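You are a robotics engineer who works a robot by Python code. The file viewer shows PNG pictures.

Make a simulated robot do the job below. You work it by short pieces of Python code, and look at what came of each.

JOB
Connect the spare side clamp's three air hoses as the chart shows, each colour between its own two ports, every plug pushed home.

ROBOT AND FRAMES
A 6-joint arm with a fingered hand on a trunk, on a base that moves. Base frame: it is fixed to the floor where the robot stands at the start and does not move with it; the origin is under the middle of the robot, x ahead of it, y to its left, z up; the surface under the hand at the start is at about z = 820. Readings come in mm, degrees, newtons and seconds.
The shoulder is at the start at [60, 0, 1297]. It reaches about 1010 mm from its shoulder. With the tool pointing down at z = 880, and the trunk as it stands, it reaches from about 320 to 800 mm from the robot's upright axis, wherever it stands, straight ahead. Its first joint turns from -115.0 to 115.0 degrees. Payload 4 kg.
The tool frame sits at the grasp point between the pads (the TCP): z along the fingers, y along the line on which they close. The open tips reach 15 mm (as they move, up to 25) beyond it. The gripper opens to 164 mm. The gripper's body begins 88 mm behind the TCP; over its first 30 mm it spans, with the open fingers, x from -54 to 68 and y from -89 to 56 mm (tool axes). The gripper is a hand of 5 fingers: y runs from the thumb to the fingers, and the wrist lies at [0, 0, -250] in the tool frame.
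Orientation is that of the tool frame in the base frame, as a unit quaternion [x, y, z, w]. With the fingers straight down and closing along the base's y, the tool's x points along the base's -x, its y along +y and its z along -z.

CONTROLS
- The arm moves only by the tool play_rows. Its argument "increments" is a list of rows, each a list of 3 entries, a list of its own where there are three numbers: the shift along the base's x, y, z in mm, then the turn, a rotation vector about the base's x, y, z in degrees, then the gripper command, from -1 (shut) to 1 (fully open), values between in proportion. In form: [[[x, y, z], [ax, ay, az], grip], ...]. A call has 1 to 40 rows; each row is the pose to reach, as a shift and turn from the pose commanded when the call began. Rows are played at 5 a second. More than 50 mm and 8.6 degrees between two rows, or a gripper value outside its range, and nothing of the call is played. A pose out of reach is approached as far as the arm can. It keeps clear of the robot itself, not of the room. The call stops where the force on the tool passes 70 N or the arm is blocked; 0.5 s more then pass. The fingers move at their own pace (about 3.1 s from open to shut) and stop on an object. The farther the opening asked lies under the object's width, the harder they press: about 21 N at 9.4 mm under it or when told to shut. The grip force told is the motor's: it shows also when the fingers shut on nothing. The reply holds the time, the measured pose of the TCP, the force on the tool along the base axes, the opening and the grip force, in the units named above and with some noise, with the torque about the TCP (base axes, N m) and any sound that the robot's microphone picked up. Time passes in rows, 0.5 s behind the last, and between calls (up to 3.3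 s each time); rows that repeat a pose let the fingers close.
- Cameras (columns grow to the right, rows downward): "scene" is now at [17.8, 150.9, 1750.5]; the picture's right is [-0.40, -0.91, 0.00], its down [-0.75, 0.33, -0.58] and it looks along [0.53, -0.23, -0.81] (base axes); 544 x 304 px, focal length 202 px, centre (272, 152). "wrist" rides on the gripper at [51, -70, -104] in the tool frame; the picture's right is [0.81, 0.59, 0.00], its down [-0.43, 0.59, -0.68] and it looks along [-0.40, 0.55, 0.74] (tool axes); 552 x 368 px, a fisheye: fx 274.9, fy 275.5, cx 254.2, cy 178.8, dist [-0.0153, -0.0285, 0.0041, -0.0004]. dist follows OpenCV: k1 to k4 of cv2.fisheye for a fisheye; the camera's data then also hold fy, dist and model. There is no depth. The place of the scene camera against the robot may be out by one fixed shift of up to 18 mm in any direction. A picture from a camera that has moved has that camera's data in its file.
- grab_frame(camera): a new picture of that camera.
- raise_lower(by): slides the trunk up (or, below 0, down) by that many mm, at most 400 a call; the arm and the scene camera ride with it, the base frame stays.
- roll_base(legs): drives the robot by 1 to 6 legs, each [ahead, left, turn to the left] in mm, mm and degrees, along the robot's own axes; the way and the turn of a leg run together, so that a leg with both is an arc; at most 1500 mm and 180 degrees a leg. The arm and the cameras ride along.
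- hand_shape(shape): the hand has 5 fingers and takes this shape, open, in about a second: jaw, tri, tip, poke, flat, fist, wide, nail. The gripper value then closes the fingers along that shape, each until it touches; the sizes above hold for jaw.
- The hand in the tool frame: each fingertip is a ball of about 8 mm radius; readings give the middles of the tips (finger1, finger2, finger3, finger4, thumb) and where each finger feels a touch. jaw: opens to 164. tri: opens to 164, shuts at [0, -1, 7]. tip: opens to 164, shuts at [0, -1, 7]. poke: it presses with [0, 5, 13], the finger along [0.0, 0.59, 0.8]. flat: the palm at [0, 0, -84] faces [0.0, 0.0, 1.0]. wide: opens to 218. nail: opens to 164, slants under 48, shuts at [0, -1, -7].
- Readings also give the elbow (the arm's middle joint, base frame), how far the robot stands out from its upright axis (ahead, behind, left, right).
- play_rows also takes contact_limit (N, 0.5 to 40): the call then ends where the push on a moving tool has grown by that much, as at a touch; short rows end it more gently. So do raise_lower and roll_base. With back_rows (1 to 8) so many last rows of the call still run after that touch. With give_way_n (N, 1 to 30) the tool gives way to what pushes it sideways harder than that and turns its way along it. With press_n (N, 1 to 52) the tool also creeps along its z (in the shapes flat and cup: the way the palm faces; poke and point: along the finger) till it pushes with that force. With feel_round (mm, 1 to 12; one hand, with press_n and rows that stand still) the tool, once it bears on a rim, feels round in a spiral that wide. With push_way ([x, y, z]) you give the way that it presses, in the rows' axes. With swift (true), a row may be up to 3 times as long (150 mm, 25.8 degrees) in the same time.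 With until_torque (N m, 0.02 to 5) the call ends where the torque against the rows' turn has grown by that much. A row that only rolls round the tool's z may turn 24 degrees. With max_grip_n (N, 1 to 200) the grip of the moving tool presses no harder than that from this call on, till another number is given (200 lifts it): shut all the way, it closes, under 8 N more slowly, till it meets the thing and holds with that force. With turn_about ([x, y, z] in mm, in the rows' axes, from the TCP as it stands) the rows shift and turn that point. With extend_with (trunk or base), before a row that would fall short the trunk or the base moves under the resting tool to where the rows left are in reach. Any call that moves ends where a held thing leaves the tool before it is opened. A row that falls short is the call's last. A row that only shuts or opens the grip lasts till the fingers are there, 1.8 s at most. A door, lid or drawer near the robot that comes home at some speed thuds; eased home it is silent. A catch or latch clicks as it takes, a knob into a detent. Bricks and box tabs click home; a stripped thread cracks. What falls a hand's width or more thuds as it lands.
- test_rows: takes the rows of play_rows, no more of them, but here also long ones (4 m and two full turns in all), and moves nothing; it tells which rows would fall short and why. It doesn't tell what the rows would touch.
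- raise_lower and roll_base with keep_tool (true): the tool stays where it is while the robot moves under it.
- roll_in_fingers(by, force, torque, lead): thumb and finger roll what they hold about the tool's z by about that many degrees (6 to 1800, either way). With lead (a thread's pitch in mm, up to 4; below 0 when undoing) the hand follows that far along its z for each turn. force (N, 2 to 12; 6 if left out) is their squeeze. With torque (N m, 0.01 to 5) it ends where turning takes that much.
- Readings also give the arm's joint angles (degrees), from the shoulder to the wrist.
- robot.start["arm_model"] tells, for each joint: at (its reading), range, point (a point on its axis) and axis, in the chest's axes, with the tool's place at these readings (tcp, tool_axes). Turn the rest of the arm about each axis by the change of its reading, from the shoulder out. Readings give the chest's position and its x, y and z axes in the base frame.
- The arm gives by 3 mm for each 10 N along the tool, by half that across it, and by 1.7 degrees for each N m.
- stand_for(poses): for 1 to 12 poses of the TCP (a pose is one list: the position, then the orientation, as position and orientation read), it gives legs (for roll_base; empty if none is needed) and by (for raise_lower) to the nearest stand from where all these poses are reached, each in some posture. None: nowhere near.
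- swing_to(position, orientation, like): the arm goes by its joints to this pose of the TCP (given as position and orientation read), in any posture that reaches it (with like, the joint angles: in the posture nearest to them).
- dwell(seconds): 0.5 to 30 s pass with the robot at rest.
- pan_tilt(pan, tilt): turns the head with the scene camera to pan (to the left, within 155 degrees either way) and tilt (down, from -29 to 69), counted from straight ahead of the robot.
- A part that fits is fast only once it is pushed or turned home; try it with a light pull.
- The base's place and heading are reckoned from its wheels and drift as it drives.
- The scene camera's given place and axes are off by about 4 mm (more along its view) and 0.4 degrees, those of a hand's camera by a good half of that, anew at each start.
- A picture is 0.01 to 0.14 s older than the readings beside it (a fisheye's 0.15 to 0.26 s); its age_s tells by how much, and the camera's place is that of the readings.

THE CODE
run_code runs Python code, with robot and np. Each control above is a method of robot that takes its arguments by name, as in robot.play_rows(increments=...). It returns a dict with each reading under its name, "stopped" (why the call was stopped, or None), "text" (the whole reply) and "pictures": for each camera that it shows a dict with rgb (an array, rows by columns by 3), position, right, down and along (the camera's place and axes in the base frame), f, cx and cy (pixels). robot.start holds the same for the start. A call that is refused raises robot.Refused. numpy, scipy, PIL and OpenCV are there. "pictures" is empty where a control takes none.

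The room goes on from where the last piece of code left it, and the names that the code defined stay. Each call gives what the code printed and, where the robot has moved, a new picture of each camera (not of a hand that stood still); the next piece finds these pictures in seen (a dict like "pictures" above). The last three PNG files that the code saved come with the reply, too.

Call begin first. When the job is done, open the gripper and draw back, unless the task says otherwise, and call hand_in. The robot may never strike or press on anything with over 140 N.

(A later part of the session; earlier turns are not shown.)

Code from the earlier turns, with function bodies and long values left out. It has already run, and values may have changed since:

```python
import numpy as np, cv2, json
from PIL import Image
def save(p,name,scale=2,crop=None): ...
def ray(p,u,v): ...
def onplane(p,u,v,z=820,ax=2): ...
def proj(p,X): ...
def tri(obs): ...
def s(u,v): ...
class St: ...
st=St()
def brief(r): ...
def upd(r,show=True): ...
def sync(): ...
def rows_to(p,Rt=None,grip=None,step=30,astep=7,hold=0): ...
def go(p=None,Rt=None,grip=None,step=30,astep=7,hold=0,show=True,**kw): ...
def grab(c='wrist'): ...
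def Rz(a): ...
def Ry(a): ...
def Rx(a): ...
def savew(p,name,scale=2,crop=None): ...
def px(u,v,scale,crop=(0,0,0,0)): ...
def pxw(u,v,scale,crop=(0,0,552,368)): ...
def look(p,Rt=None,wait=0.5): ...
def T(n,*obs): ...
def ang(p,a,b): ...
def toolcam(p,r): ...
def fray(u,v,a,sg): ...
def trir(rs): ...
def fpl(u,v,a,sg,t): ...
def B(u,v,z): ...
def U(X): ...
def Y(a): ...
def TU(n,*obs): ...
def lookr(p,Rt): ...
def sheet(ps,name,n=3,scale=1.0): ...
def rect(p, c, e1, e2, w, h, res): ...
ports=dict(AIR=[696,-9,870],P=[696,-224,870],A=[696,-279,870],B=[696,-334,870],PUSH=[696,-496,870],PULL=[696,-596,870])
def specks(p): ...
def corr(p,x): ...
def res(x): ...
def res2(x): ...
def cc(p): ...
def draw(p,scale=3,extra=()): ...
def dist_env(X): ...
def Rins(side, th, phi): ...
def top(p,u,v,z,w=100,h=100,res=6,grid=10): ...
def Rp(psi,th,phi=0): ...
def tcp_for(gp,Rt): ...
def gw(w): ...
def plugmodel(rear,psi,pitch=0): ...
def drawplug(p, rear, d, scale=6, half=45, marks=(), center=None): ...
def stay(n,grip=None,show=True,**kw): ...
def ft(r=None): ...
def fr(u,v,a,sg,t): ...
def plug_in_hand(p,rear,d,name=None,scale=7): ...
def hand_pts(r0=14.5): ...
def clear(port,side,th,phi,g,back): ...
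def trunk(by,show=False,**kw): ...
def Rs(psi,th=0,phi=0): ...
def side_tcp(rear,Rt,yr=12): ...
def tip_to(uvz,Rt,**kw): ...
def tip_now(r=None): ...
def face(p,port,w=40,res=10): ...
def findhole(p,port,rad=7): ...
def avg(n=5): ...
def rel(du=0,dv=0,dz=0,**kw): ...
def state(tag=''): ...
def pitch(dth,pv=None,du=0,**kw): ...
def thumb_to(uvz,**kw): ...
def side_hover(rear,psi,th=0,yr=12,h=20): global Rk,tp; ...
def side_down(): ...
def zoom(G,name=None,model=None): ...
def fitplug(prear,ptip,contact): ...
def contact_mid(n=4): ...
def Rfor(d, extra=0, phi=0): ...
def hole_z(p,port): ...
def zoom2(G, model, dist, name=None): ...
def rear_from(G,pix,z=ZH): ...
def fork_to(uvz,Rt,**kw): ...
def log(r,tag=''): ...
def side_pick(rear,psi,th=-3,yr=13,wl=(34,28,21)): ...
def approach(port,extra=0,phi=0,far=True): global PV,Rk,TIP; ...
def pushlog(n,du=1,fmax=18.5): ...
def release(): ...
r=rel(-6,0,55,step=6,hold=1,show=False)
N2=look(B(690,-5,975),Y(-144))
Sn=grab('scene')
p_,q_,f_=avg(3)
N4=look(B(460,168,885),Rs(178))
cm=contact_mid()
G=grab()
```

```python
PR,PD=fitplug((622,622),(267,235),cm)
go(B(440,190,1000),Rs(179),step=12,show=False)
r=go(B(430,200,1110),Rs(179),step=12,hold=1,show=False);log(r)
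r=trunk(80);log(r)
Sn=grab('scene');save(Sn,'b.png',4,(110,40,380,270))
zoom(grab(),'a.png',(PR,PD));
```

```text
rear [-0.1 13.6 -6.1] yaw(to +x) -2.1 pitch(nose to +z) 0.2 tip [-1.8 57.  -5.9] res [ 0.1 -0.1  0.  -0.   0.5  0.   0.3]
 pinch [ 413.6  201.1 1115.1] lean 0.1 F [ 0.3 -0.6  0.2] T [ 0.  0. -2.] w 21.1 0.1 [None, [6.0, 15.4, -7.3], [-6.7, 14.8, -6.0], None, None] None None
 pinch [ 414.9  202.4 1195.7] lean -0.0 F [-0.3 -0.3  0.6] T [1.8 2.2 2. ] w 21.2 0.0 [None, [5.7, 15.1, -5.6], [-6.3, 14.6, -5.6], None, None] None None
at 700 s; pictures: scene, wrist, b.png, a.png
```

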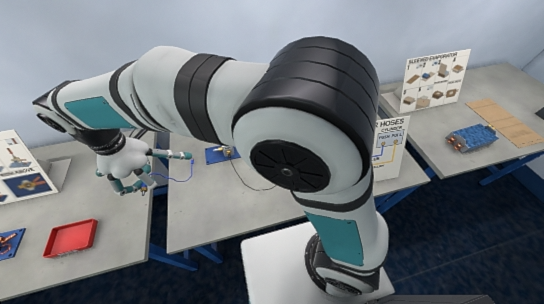

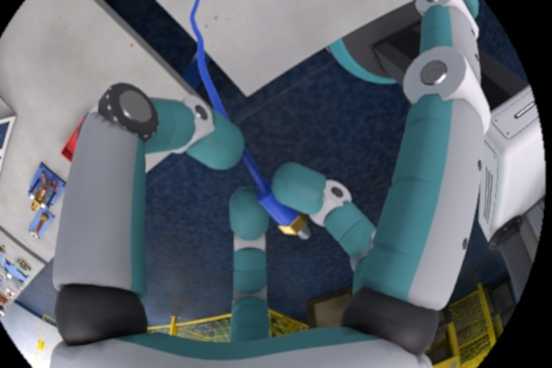

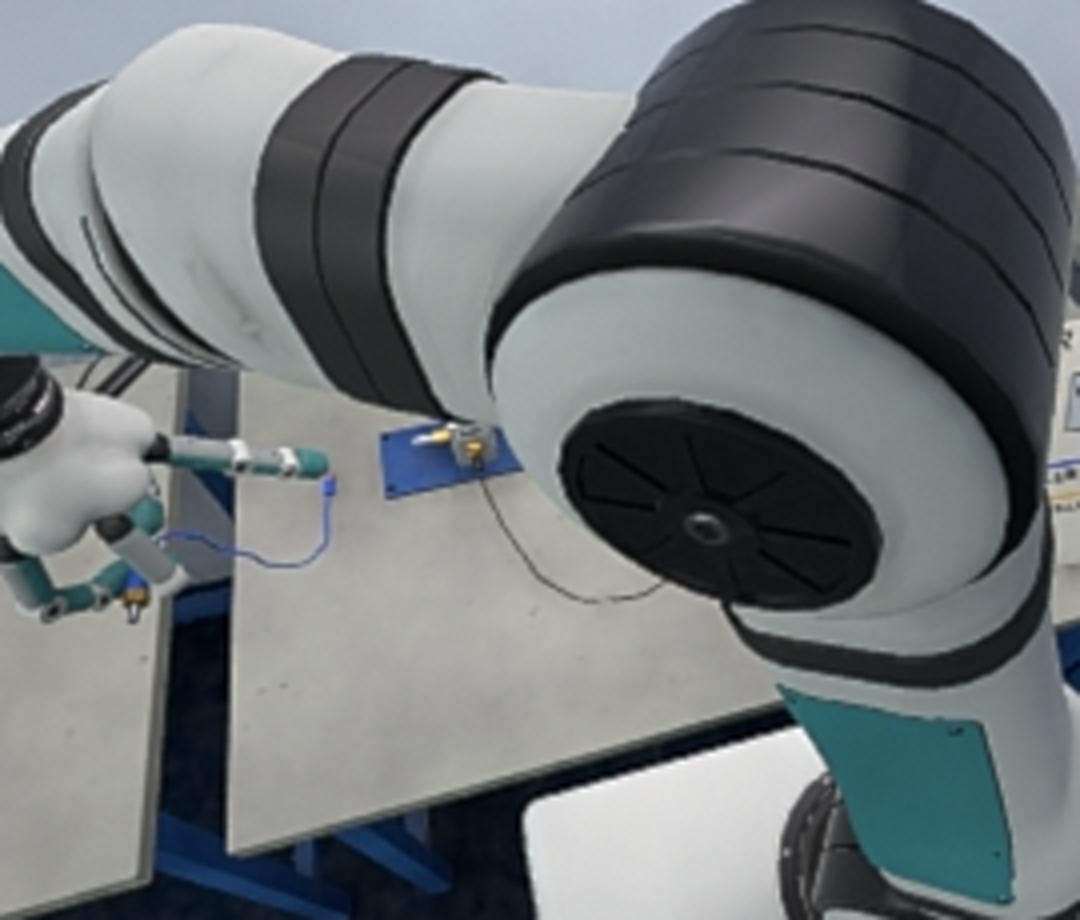

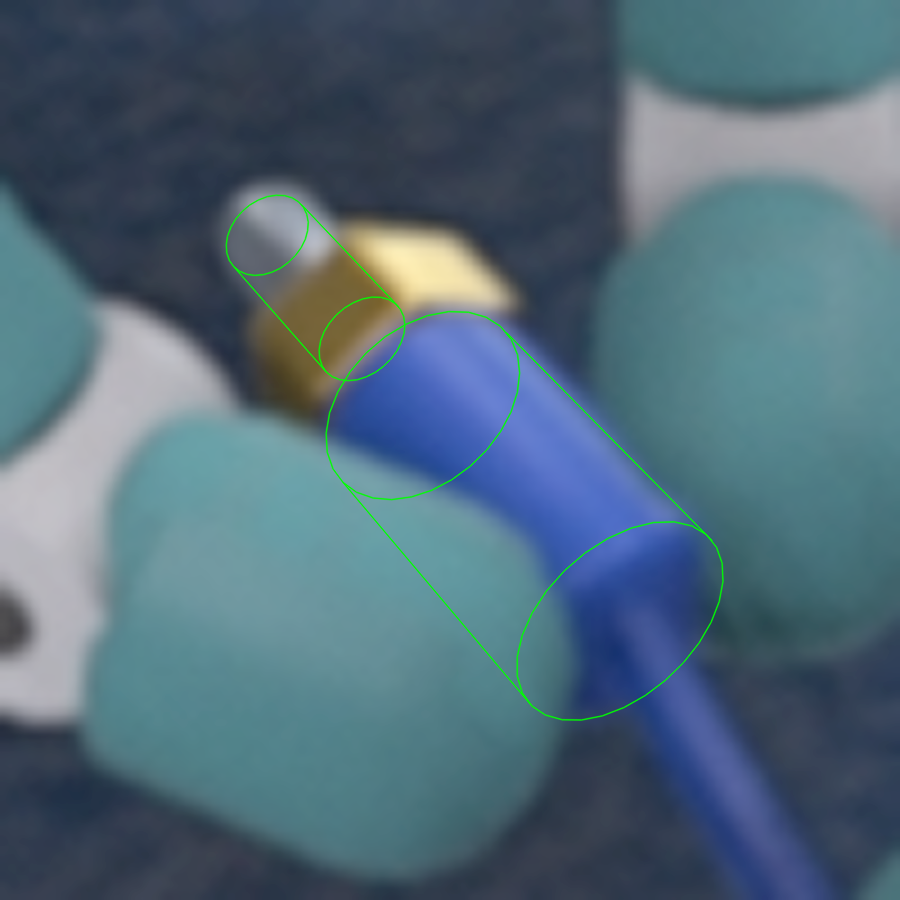

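```python
trunk(30)
r=go(B(360,190,1220),Rs(179),step=8,hold=1,show=False);log(r)
go(B(400,150,1220),Rs(90),step=8,astep=5,show=False)
r=go(B(440,80,1215),Rs(0),step=8,astep=5,hold=2,show=False);log(r);print(r['joint angles'])
Sn=grab('scene');save(Sn,'b.png',4,(110,40,380,270))
zoom(grab(),'a.png',(PR,PD));
```

```text
pinch [ 344.2  190.5 1228.2] lean 0.1 F [ 0.  -0.9 -0.4] T [-1.  -0.1  0. ] w 21.2 0.1 [None, [5.7, 15.1, -6.6], [-6.7, 14.7, -6.8], None, None] None None
 pinch [ 454.9   80.2 1222.3] lean -0.4 F [-0.   0.2 -0.3] T [ 0.  0. -2.] w 20.9 0.0 [None, [6.4, 14.9, -6.4], [-6.3, 15.5, -5.4], None, None] None None
[-43.6, 3.2, 0.0, 112.5, 0.2, 64.5, 43.8]
at 713 s; pictures: scene, wrist, b.png, a.png
```

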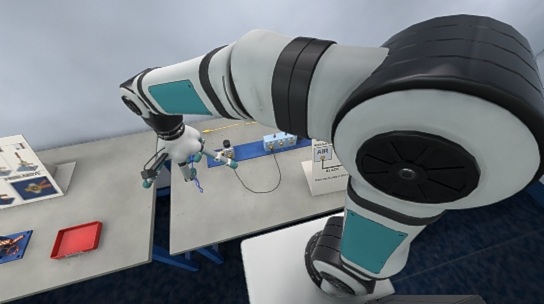

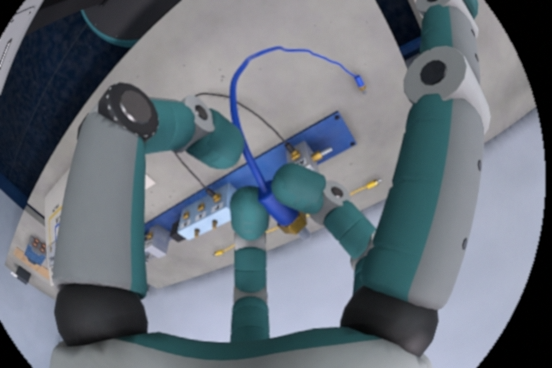

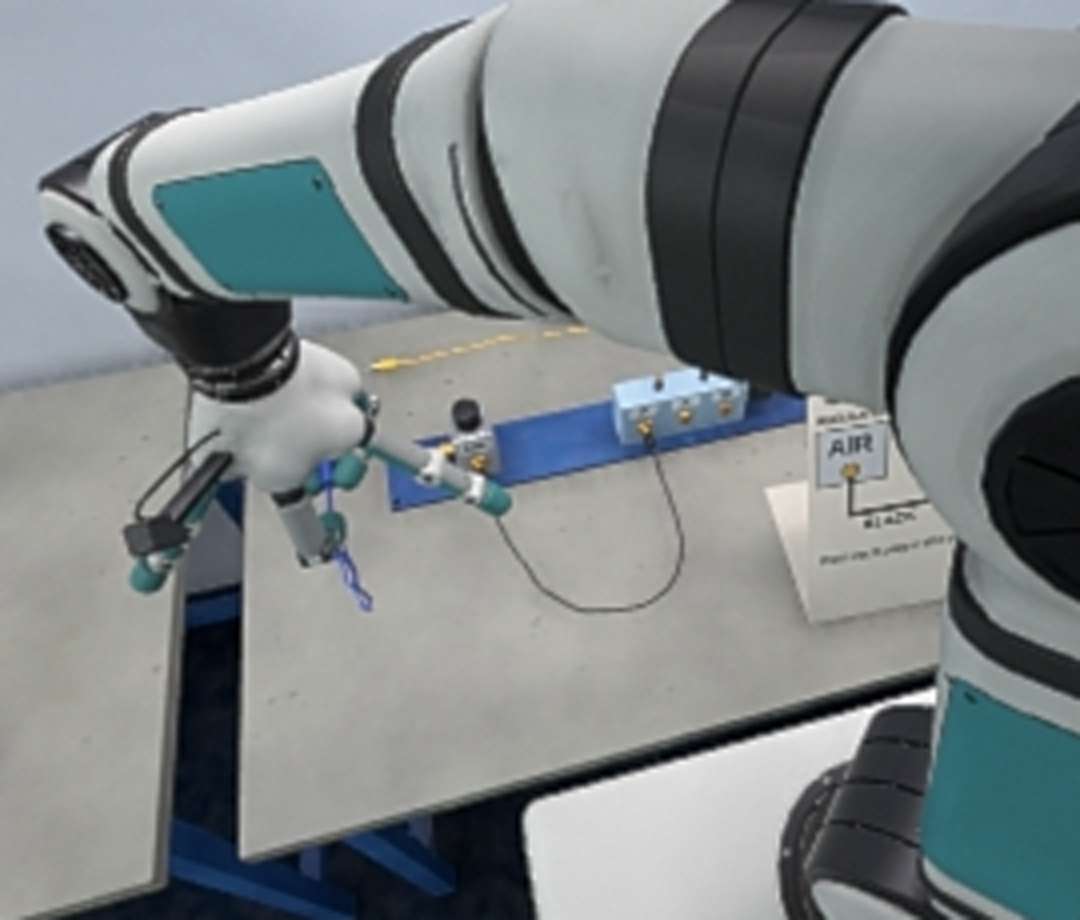

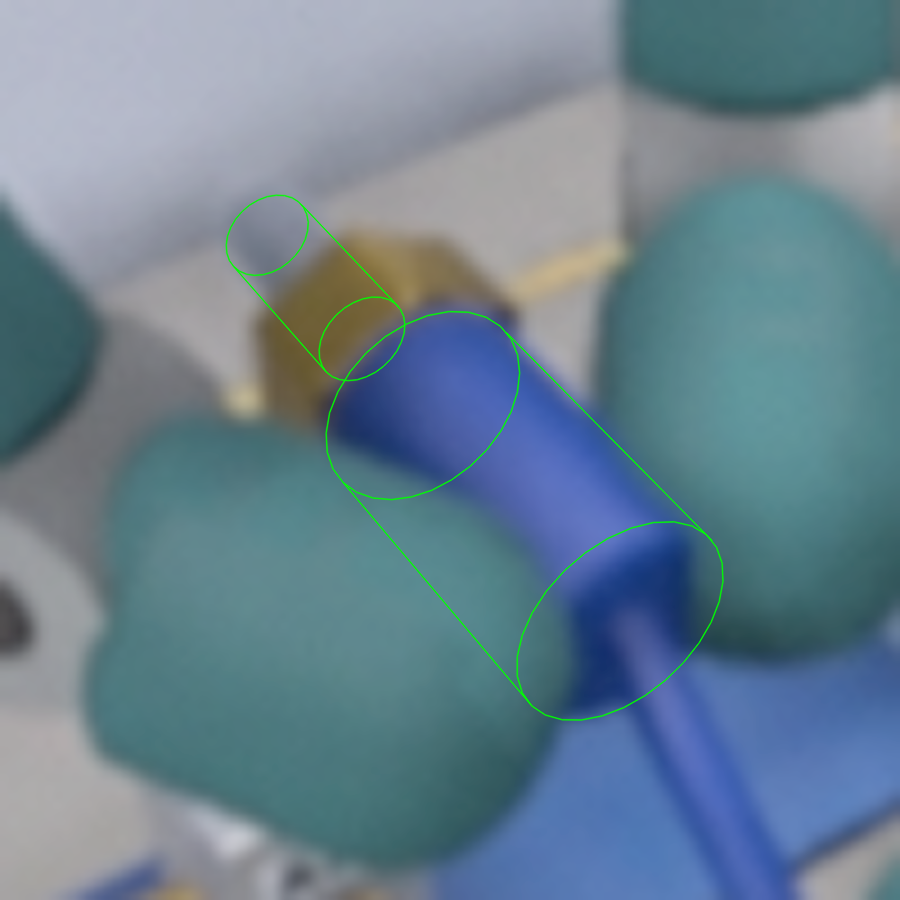

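```python
r=go(B(440,-190,1150),Rs(-30),step=10,astep=3,show=False)
r=go(B(500,-200,1010),Rs(-25),step=10,astep=3,show=False)
r=go(B(590,-205,910),Rs(0),step=10,astep=3,hold=2,show=False);log(r);print(r['joint angles'])
Sn=grab('scene');save(Sn,'b.png',4,(110,40,380,270))
G=grab();zoom(G,'a.png',(PR,PD));savew(G,'c.png',2)
```

```text
pinch [ 605.1 -205.5  918.4] lean -0.0 F [ 0.1  0.2 -0.6] T [ 3.6  3.4 -1. ] w 21.0 0.0 [None, [6.8, 15.0, -5.7], [-6.3, 14.7, -6.3], None, None] None None
[-2.3, 39.0, 0.0, 114.5, 0.2, 26.4, 2.3]
at 727 s; pictures: scene, wrist, b.png, a.png, c.png
```

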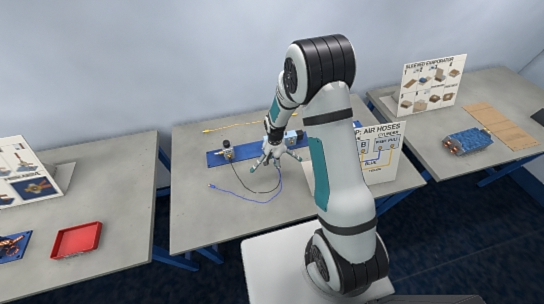

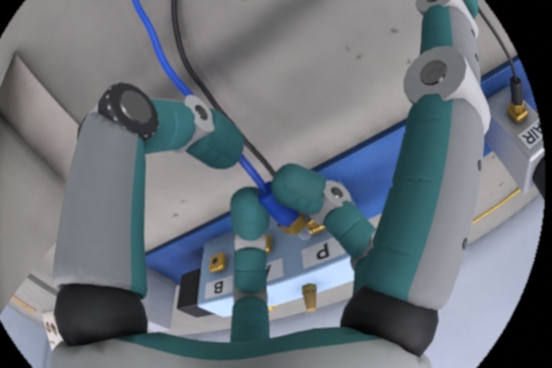

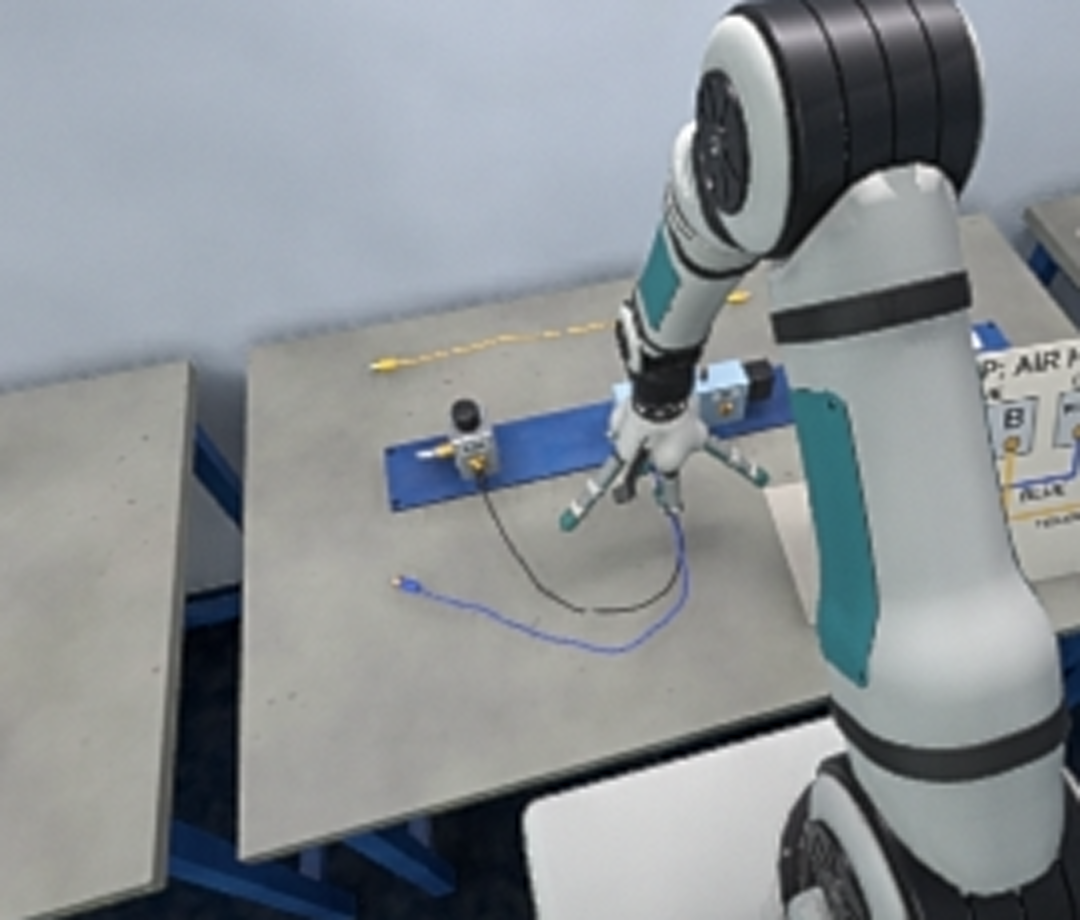

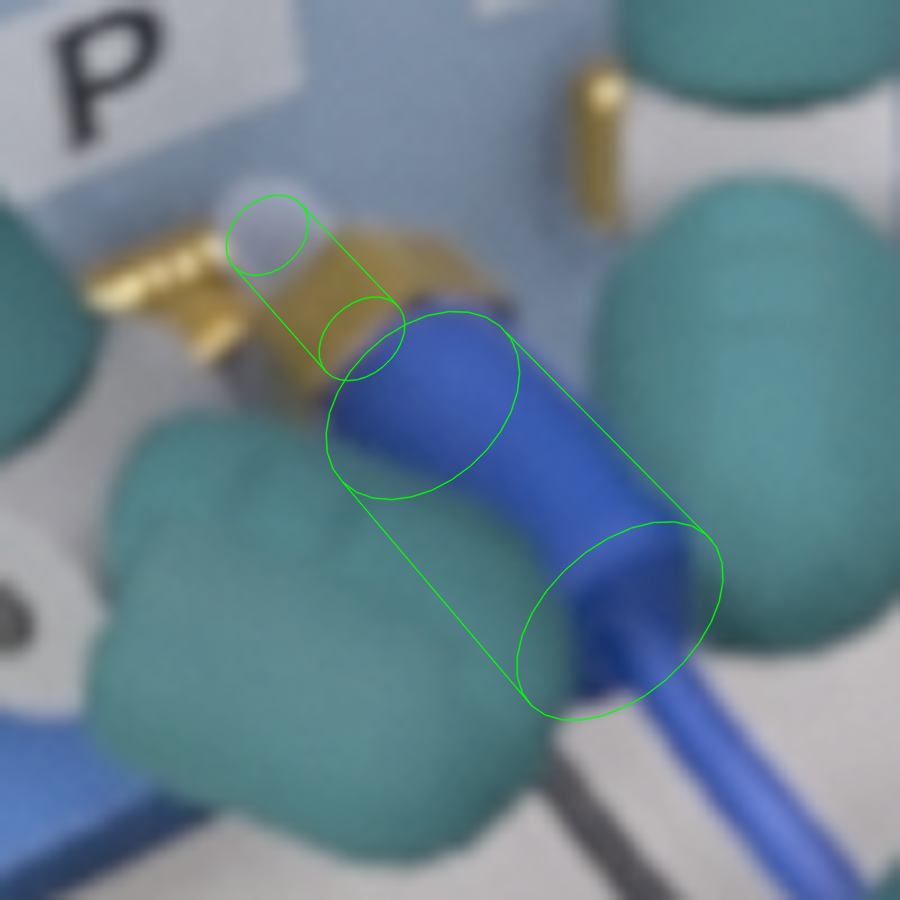

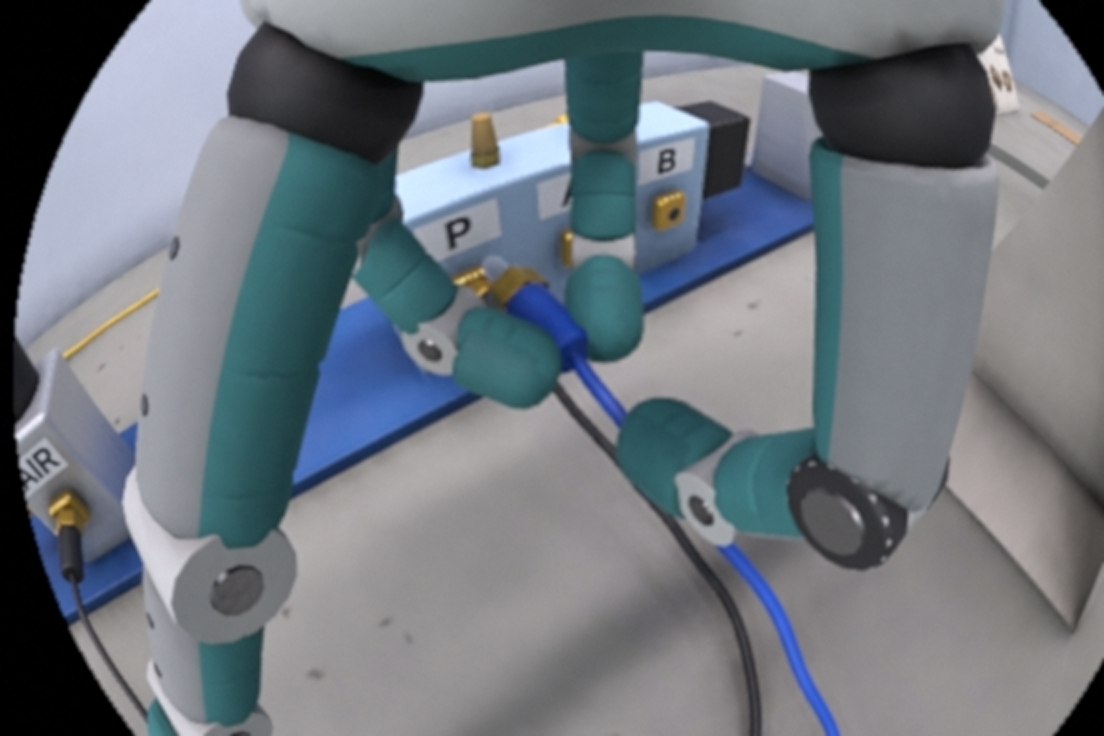

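```python
cm=contact_mid(3)
PR,PD=fitplug((616,611),(265,222),cm)
ports['A']=np.array([697,-274.3,870.8])
go(B(592,-270,900),Rs(0),step=10,show=False)
approach('A',extra=2.5)
```

```text
rear [-0.3 14.5 -6. ] yaw(to +x) -2.4 pitch(nose to +z) -0.4 tip [-2.2 58.  -6.3] res [ 0.3 -0.3  0.  -0.   1.   0.   0.5]
hole [ 697.9 -274.9  870.8] [ 697.2 -273.3  870.8] was [ 697.  -274.3  870.8]
 tip [ 692.2 -273.2  871.8] F [ 0.1  0.  -0.2] touch [None, [5.6, 14.7, -5.5], [-6.1, 15.2, -6.1], None, None]
at 739 s; pictures: scene, wrist, a.png
```

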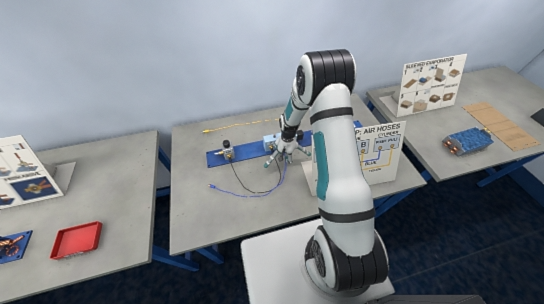

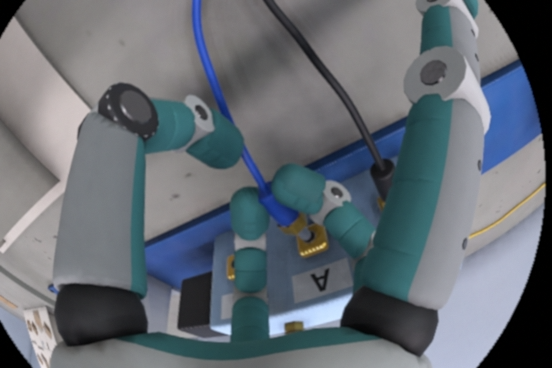

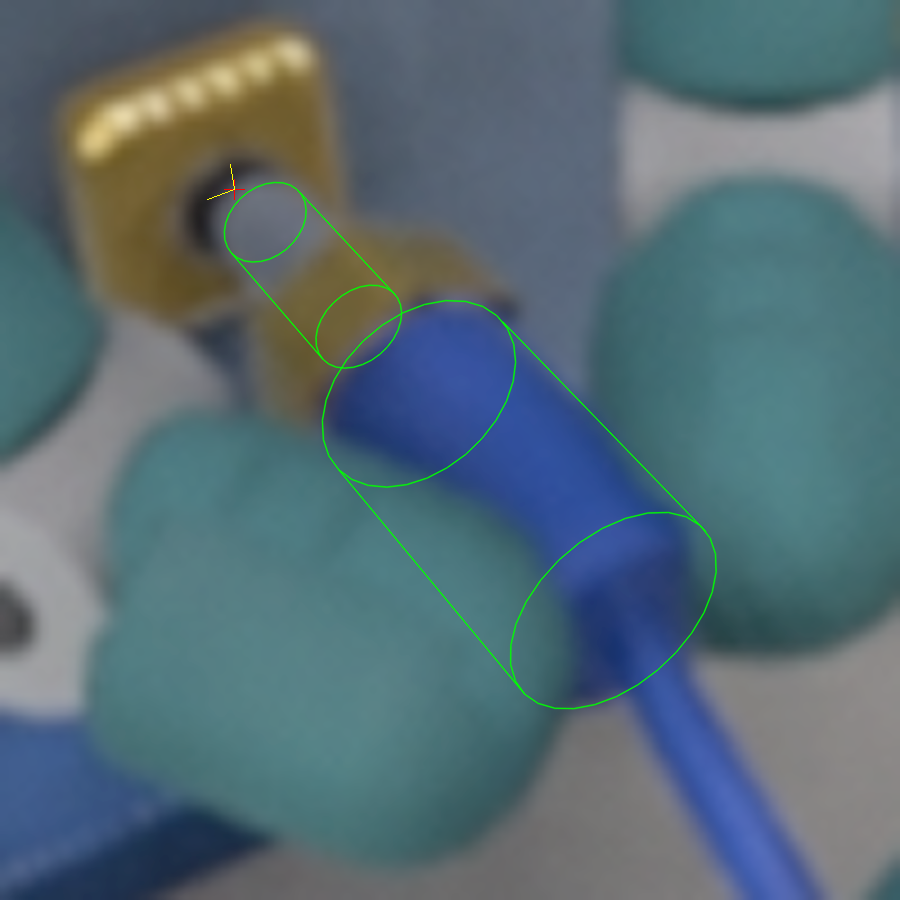

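```python
PV=np.array([0,15,-6.])
rel(0,0.2,-1.3,hold=1,show=False)
r=rel(14,step=1,contact_limit=3.5,show=False);log(r);state()
zoom2(grab(),(PR,PD),0,'a.png');
```

```text
pinch [ 656.2 -274.3  867.2] lean 2.1 F [ 0.  -0.9  0.1] T [ 2.7  2.3 -5. ] w 21.0 0.1 [None, [6.2, 14.8, -6.4], [-5.9, 15.3, -6.1], None, None] None stopped in row 11: the force on the tool changed by as much as was asked; the commanded pose now lies on the row's line, as far along as the tool got
 tip [ 698.1 -273.4  870.2] F [-1.2 -0.6 -0.8] touch [None, [6.2, 15.4, -5.3], [-6.4, 14.9, -5.9], None, None]
at 744 s; pictures: scene, wrist, a.png
```

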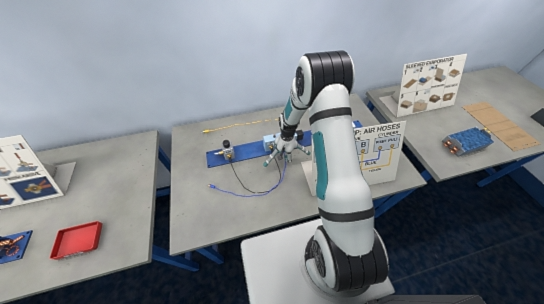

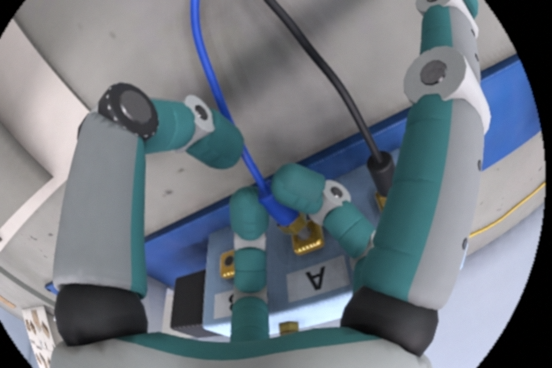

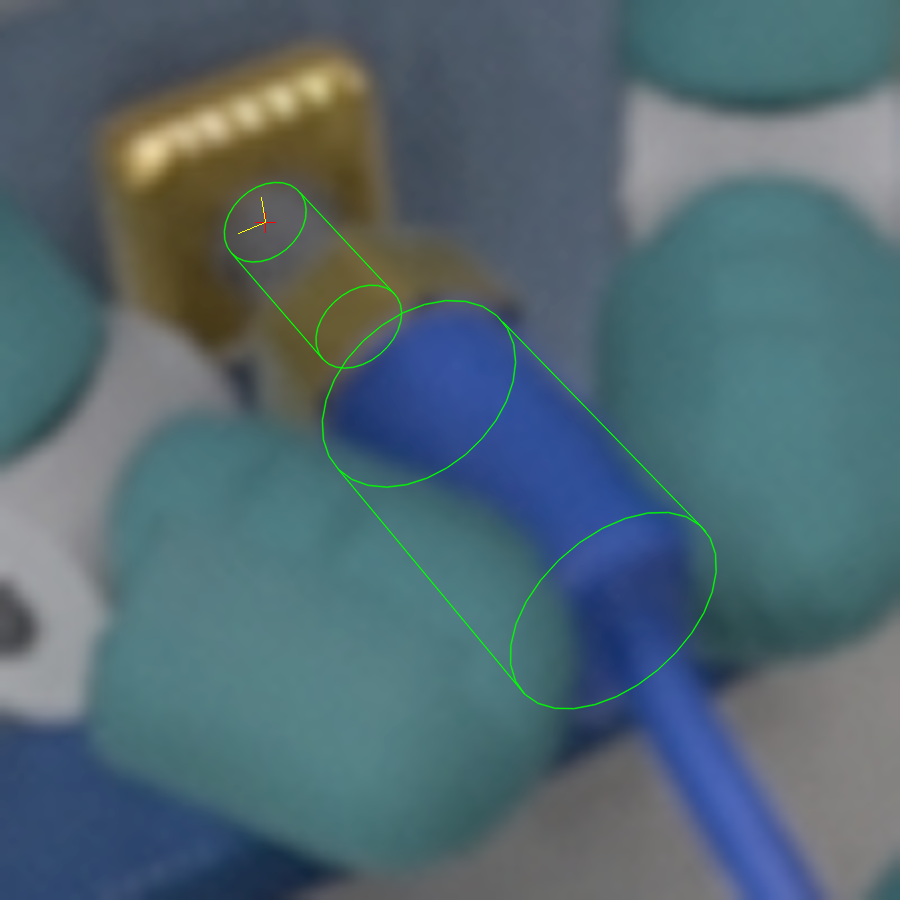

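```python
r=rel(0,-0.6,-0.6,hold=2,show=False);log(r)
for i in range(6):
    r=rel(1,hold=2,show=False);F=log(r,i)
    if F[0]<-5: break
zoom2(grab(),(PR,PD),0,'a.png');
```

```text
pinch [ 656.9 -274.1  867.7] lean 2.1 F [-0.8 -0.9 -0.3] T [-0.7  6.  -3. ] w 20.5 0.0 [None, [6.6, 15.2, -6.2], [-6.1, 14.9, -5.0], None, None] None None
0 pinch [ 656.7 -274.1  867.7] lean 1.9 F [ 0.5 -0.3 -1.5] T [-2.2  1.8 -4. ] w 20.5 0.1 [None, [5.7, 14.5, -6.4], [-6.2, 15.4, -7.0], None, None] None None
1 pinch [ 659.6 -273.7  866. ] lean 1.9 F [-2.  -0.6 -0.6] T [ 3.1 -0.6 -3. ] w 20.5 0.0 [None, [6.4, 14.7, -5.4], [-5.7, 14.7, -6.1], None, None] None None
2 pinch [ 659.1 -274.7  867.9] lean 1.9 F [-3.1 -0.4 -0.8] T [-0.4  3.  -4. ] w 20.5 0.1 [None, [6.4, 15.1, -5.4], [-6.3, 14.6, -5.8], None, None] None None
3 pinch [ 659.4 -274.6  867.4] lean 1.9 F [-3.8 -0.4 -0.6] T [ 0.4 -3.  -2. ] w 20.5 0.1 [None, [5.0, 14.6, -6.0], [-6.0, 14.7, -6.2], None, None] None None
4 pinch [ 659.5 -274.4  867.7] lean 1.9 F [-4.9 -1.1 -1.2] T [-2.  -0.2 -2. ] w 20.5 0.0 [None, [6.7, 15.5, -5.9], [-5.7, 15.2, -5.9], None, None] None None
5 pinch [ 660.9 -274.8  867.8] lean 1.8 F [-5.9 -0.7 -1.2] T [ 5.1 -0.4 -1. ] w 20.5 0.0 [None, [5.7, 15.2, -5.7], [-5.4, 14.8, -6.4], None, None] None None
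at 749 s; pictures: scene, wrist, a.png
```

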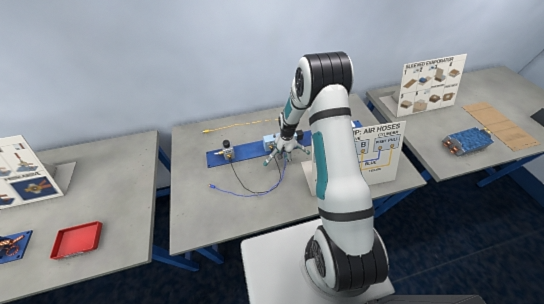

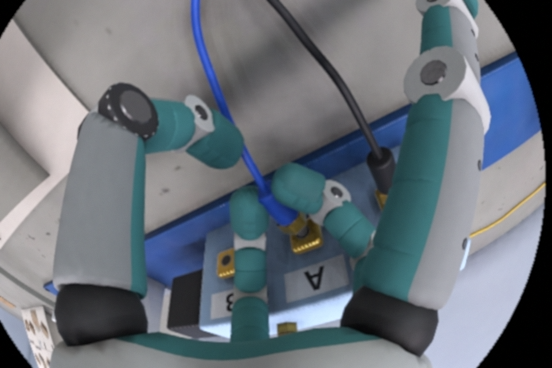

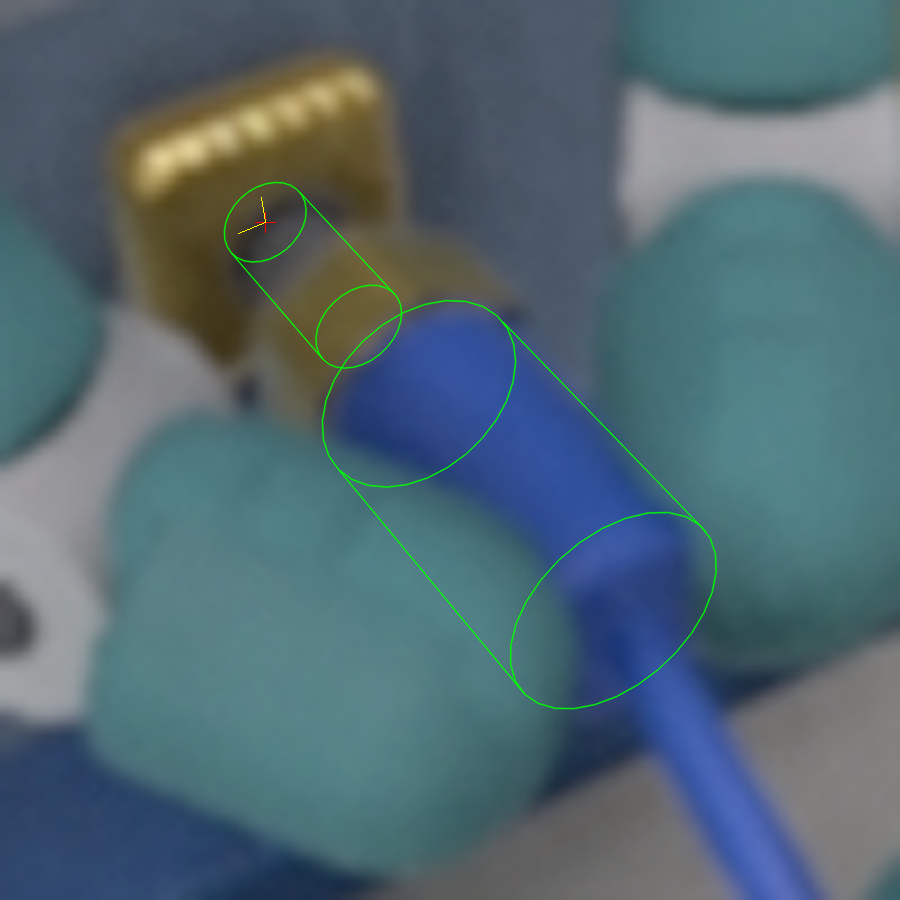

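```python
r=rel(0,-0.5,1.5,hold=2,show=False);log(r)
for i in range(3):
    r=pitch(3,du=0,astep=1,hold=2,show=False);F=log(r)
    r=rel(0,0,0.4,hold=0,show=False)
r=rel(1,0,0,grip=gw(17),hold=4,show=False);log(r)
zoom(grab(),'b.png')
print(pushlog(20,1.2,17.5))
zoom(grab(),'a.png');
```

```text
pinch [ 660.6 -273.8  867.4] lean 1.9 F [-6.  -0.3 -1.8] T [-1.  -0.1 -7. ] w 20.5 0.1 [None, [5.8, 14.9, -6.2], [-6.5, 14.8, -5.7], None, None] None None
 pinch [ 660.7 -274.   869. ] lean 4.9 F [-2.8  0.  -2.8] T [ 0.8 10.2  0. ] w 20.5 0.0 [None, [6.1, 15.1, -4.7], [-6.1, 15.1, -4.6], None, None] None None
 pinch [ 661.8 -274.   868.7] lean 8.0 F [-2.8 -0.2 -2.2] T [ 0.9  9.2 -2. ] w 21.3 0.0 [None, [5.6, 15.1, -5.6], [-6.1, 15.5, -6.2], None, None] None None
 pinch [ 660.6 -273.   869.4] lean 11.1 F [-2.7 -0.  -2.5] T [-2.9  7.7 -3. ] w 21.3 0.0 [None, [6.4, 14.4, -6.3], [-6.9, 15.3, -5.6], None, None] None None
 pinch [ 664.6 -274.4  869.9] lean 11.3 F [ 0.5  0.3 -0.5] T [-1.6  4.8  1. ] w 19.2 4.4 [None, [7.2, 13.8, -6.8], [-6.4, 12.7, -6.9], None, None] None None
0 pinch [ 663.6 -273.7  869.6] lean 11.2 F [-0.4  0.1  0.2] T [-1.8 -2.2 -1. ] w 17.0 0.1 [None, [6.9, 13.1, -5.9], [-6.2, 13.2, -6.5], None, None] None None
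1 pinch [ 664.  -273.8  869.3] lean 11.2 F [-3.7  0.5  0.1] T [ 1.6 -4.8  2. ] w 17.4 0.1 [None, [5.7, 13.2, -5.6], [-5.6, 13.5, -5.7], None, None] None None
2 pinch [ 664.6 -274.4  869.8] lean 11.2 F [-5.8 -0.2  0.5] T [-0.1 -8.1  0. ] w 17.4 0.1 [None, [5.2, 12.6, -6.5], [-5.3, 13.1, -5.8], None, None] None None
3 pinch [ 664.8 -274.3  869.6] lean 11.1 F [-7.6 -0.3  0. ] T [-0.2 -7.1  1. ] w 16.9 0.1 [None, [5.8, 13.1, -5.2], [-6.1, 12.1, -5.2], None, None] None None
4 pinch [ 665.1 -274.5  869.8] lean 11.1 F [-8.4 -0.4 -0. ] T [ 1.3 -2.9  2. ] w 17.0 0.1 [None, [6.0, 12.5, -4.8], [-5.8, 12.6, -5.1], None, None] None None
5 pinch [ 665.2 -274.5  869.2] lean 11.1 F [-10.6  -0.6   0.9] T [-1.1 -8.2  4. ] w 17.6 0.0 [None, [6.1, 13.4, -4.5], [-6.2, 12.4, -5.3], None, None] None None
6 pinch [ 665.7 -274.2  869.3] lean 11.1 F [-12.8  -0.7   0.2] T [ -3.8 -10.5   0. ] w 17.1 0.1 [None, [5.4, 12.8, -5.6], [-6.1, 13.6, -5.1], None, None] None None
7 pinch [ 666.9 -273.3  870.2] lean 11.1 F [-12.   -0.6   0.7] T [ 0.9 -7.9  4. ] w 16.9 0.1 [None, [6.1, 12.0, -5.2], [-5.2, 12.7, -4.8], None, None] None None
8 pinch [ 667.5 -274.2  869.3] lean 11.1 F [-14.2   0.1   0.1] T [ -1.8 -10.3   2. ] w 17.0 0.0 [None, [6.6, 11.7, -6.0], [-6.0, 11.2, -4.6], None, None] None None
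9 pinch [ 667.3 -273.3  869.1] lean 11.1 F [-15.7   0.    0.7] T [  1.5 -21.   -5. ] w 17.8 0.1 [None, [5.9, 12.3, -5.0], [-6.5, 12.3, -5.1], None, None] None None
10 pinch [ 667.5 -273.3  869. ] lean 11.1 F [-16.8   0.    0.8] T [ -0.9 -26.3  -5. ] w 17.5 0.1 [None, [6.0, 12.5, -5.6], [-5.6, 12.5, -4.5], None, None] None None
11 pinch [ 669.  -273.4  870.5] lean 11.5 F [-18.9  -0.2   1.2] T [  4.7 -39.7 -16. ] w 17.4 0.0 [None, [6.2, 11.0, -4.9], [-5.9, 10.8, -5.8], None, None] None None
False
at 768 s; pictures: scene, wrist, b.png, a.png
```

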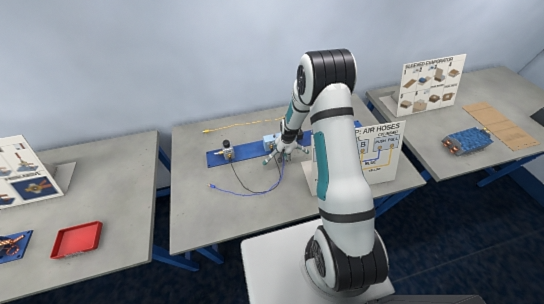

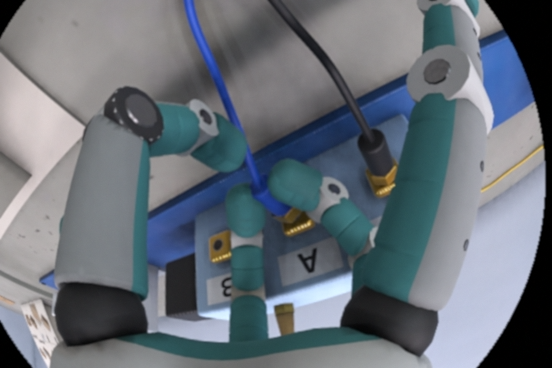

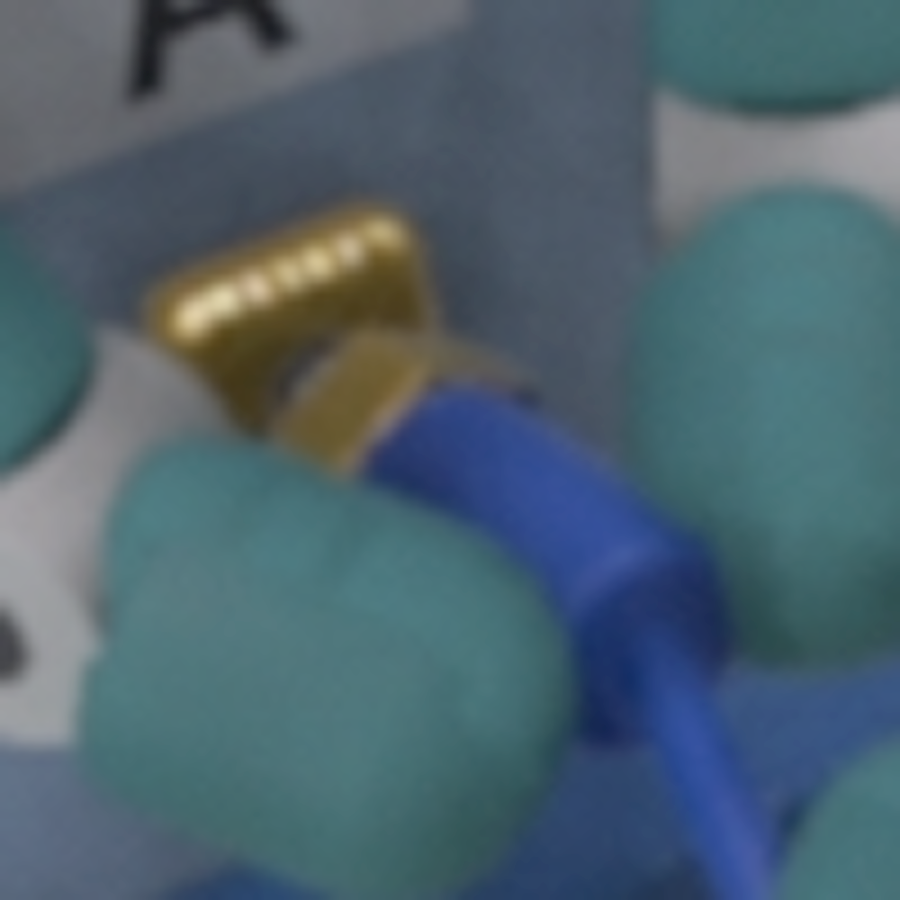

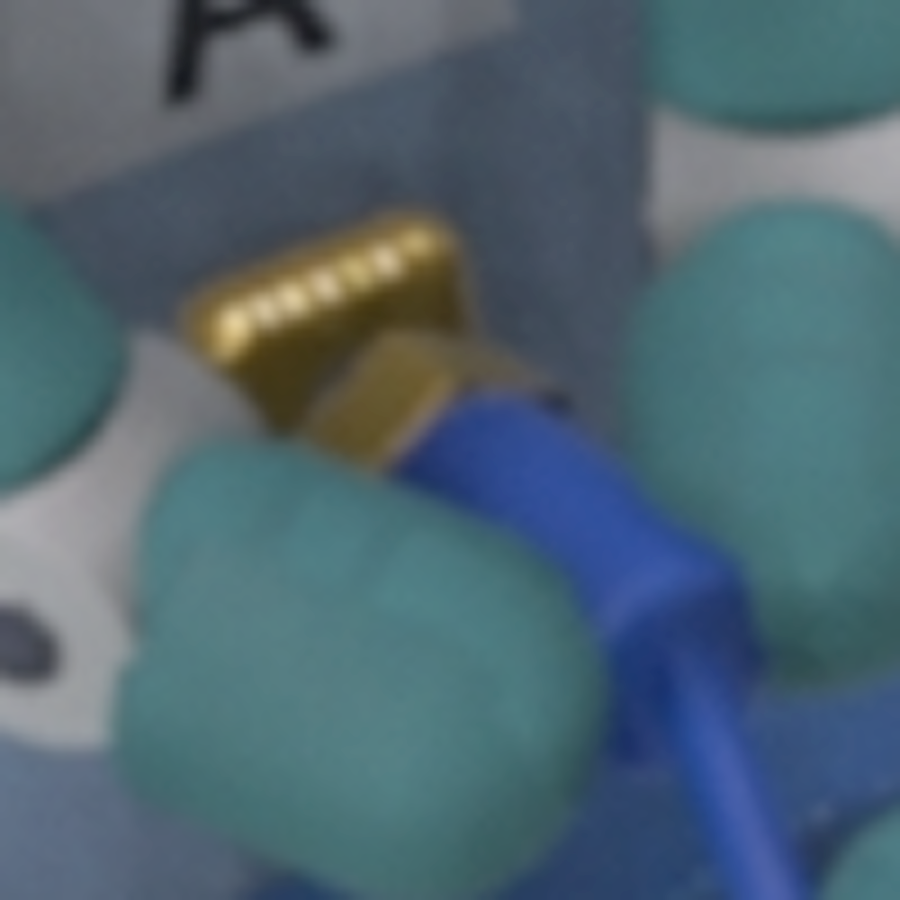

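```python
ok=release();print(ok)
M4=grab();zoom(M4,'a.png');
```

```text
ease pinch [ 667.1 -274.1  870.4] lean 11.2 F [-11.3   0.    0.7] T [ 2.2 -9.8 -3. ] w 16.7 0.1 [None, [6.3, 12.2, -5.1], [-6.2, 11.9, -4.6], None, None] None None
ease pinch [ 665.  -272.7  870.7] lean 11.1 F [-7.6 -0.2  0.6] T [ 3.2 -1.6 -3. ] w 18.2 0.1 [None, [6.3, 14.0, -4.9], [-6.3, 14.6, -5.1], None, None] None None
ease pinch [ 664.7 -273.8  870.6] lean 11.2 F [-4.2 -0.5  0.4] T [ 1.1 -0.9 -2. ] w 17.7 0.0 [None, [5.9, 15.5, -4.1], [-7.4, 14.6, -4.1], None, None] None None
ease pinch [ 664.4 -274.   870.7] lean 11.2 F [-0.9  0.1 -0. ] T [-1.2  1.9  2. ] w 16.7 0.0 [None, [5.9, 14.6, -4.6], [-6.2, 15.3, -4.2], None, None] None None
open pinch [ 664.  -273.4  870.2] lean 11.1 F [-1.9  0.  -1.1] T [3.  0.4 2. ] w 27.9 0.1 [None, [6.4, 16.3, -6.1], [-6.4, 15.6, -6.0], None, None] None None
open pinch [ 660.9 -273.6  868.8] lean 11.0 F [-8.9 -0.6 -1.3] T [-3.3 -6.4 -1. ] w 33.3 0.1 [None, [6.4, 19.6, -5.8], [-6.0, 20.1, -6.4], None, None] None None
open pinch [ 658.  -273.9  869.6] lean 11.1 F [-8.3 -0.3 -1.1] T [  3.7 -14.7  -5. ] w 42.0 0.0 [None, [5.8, 26.2, -7.2], [-5.4, 27.3, -5.5], None, None] None None
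open pinch [ 657.7 -273.   870. ] lean 11.2 F [-0.5  0.4  0.2] T [ 1.1 -0.9 -4. ] w 50.7 0.1 None None None
   tips [[112.6, -36.3, -10.7], [19.3, 27.2, -6.3], [-18.7, 28.3, -6.1], [-113.4, -37.5, -11.1], [-0.2, -33.3, -5.5]]
True
at 777 s; pictures: scene, wrist, a.png
```

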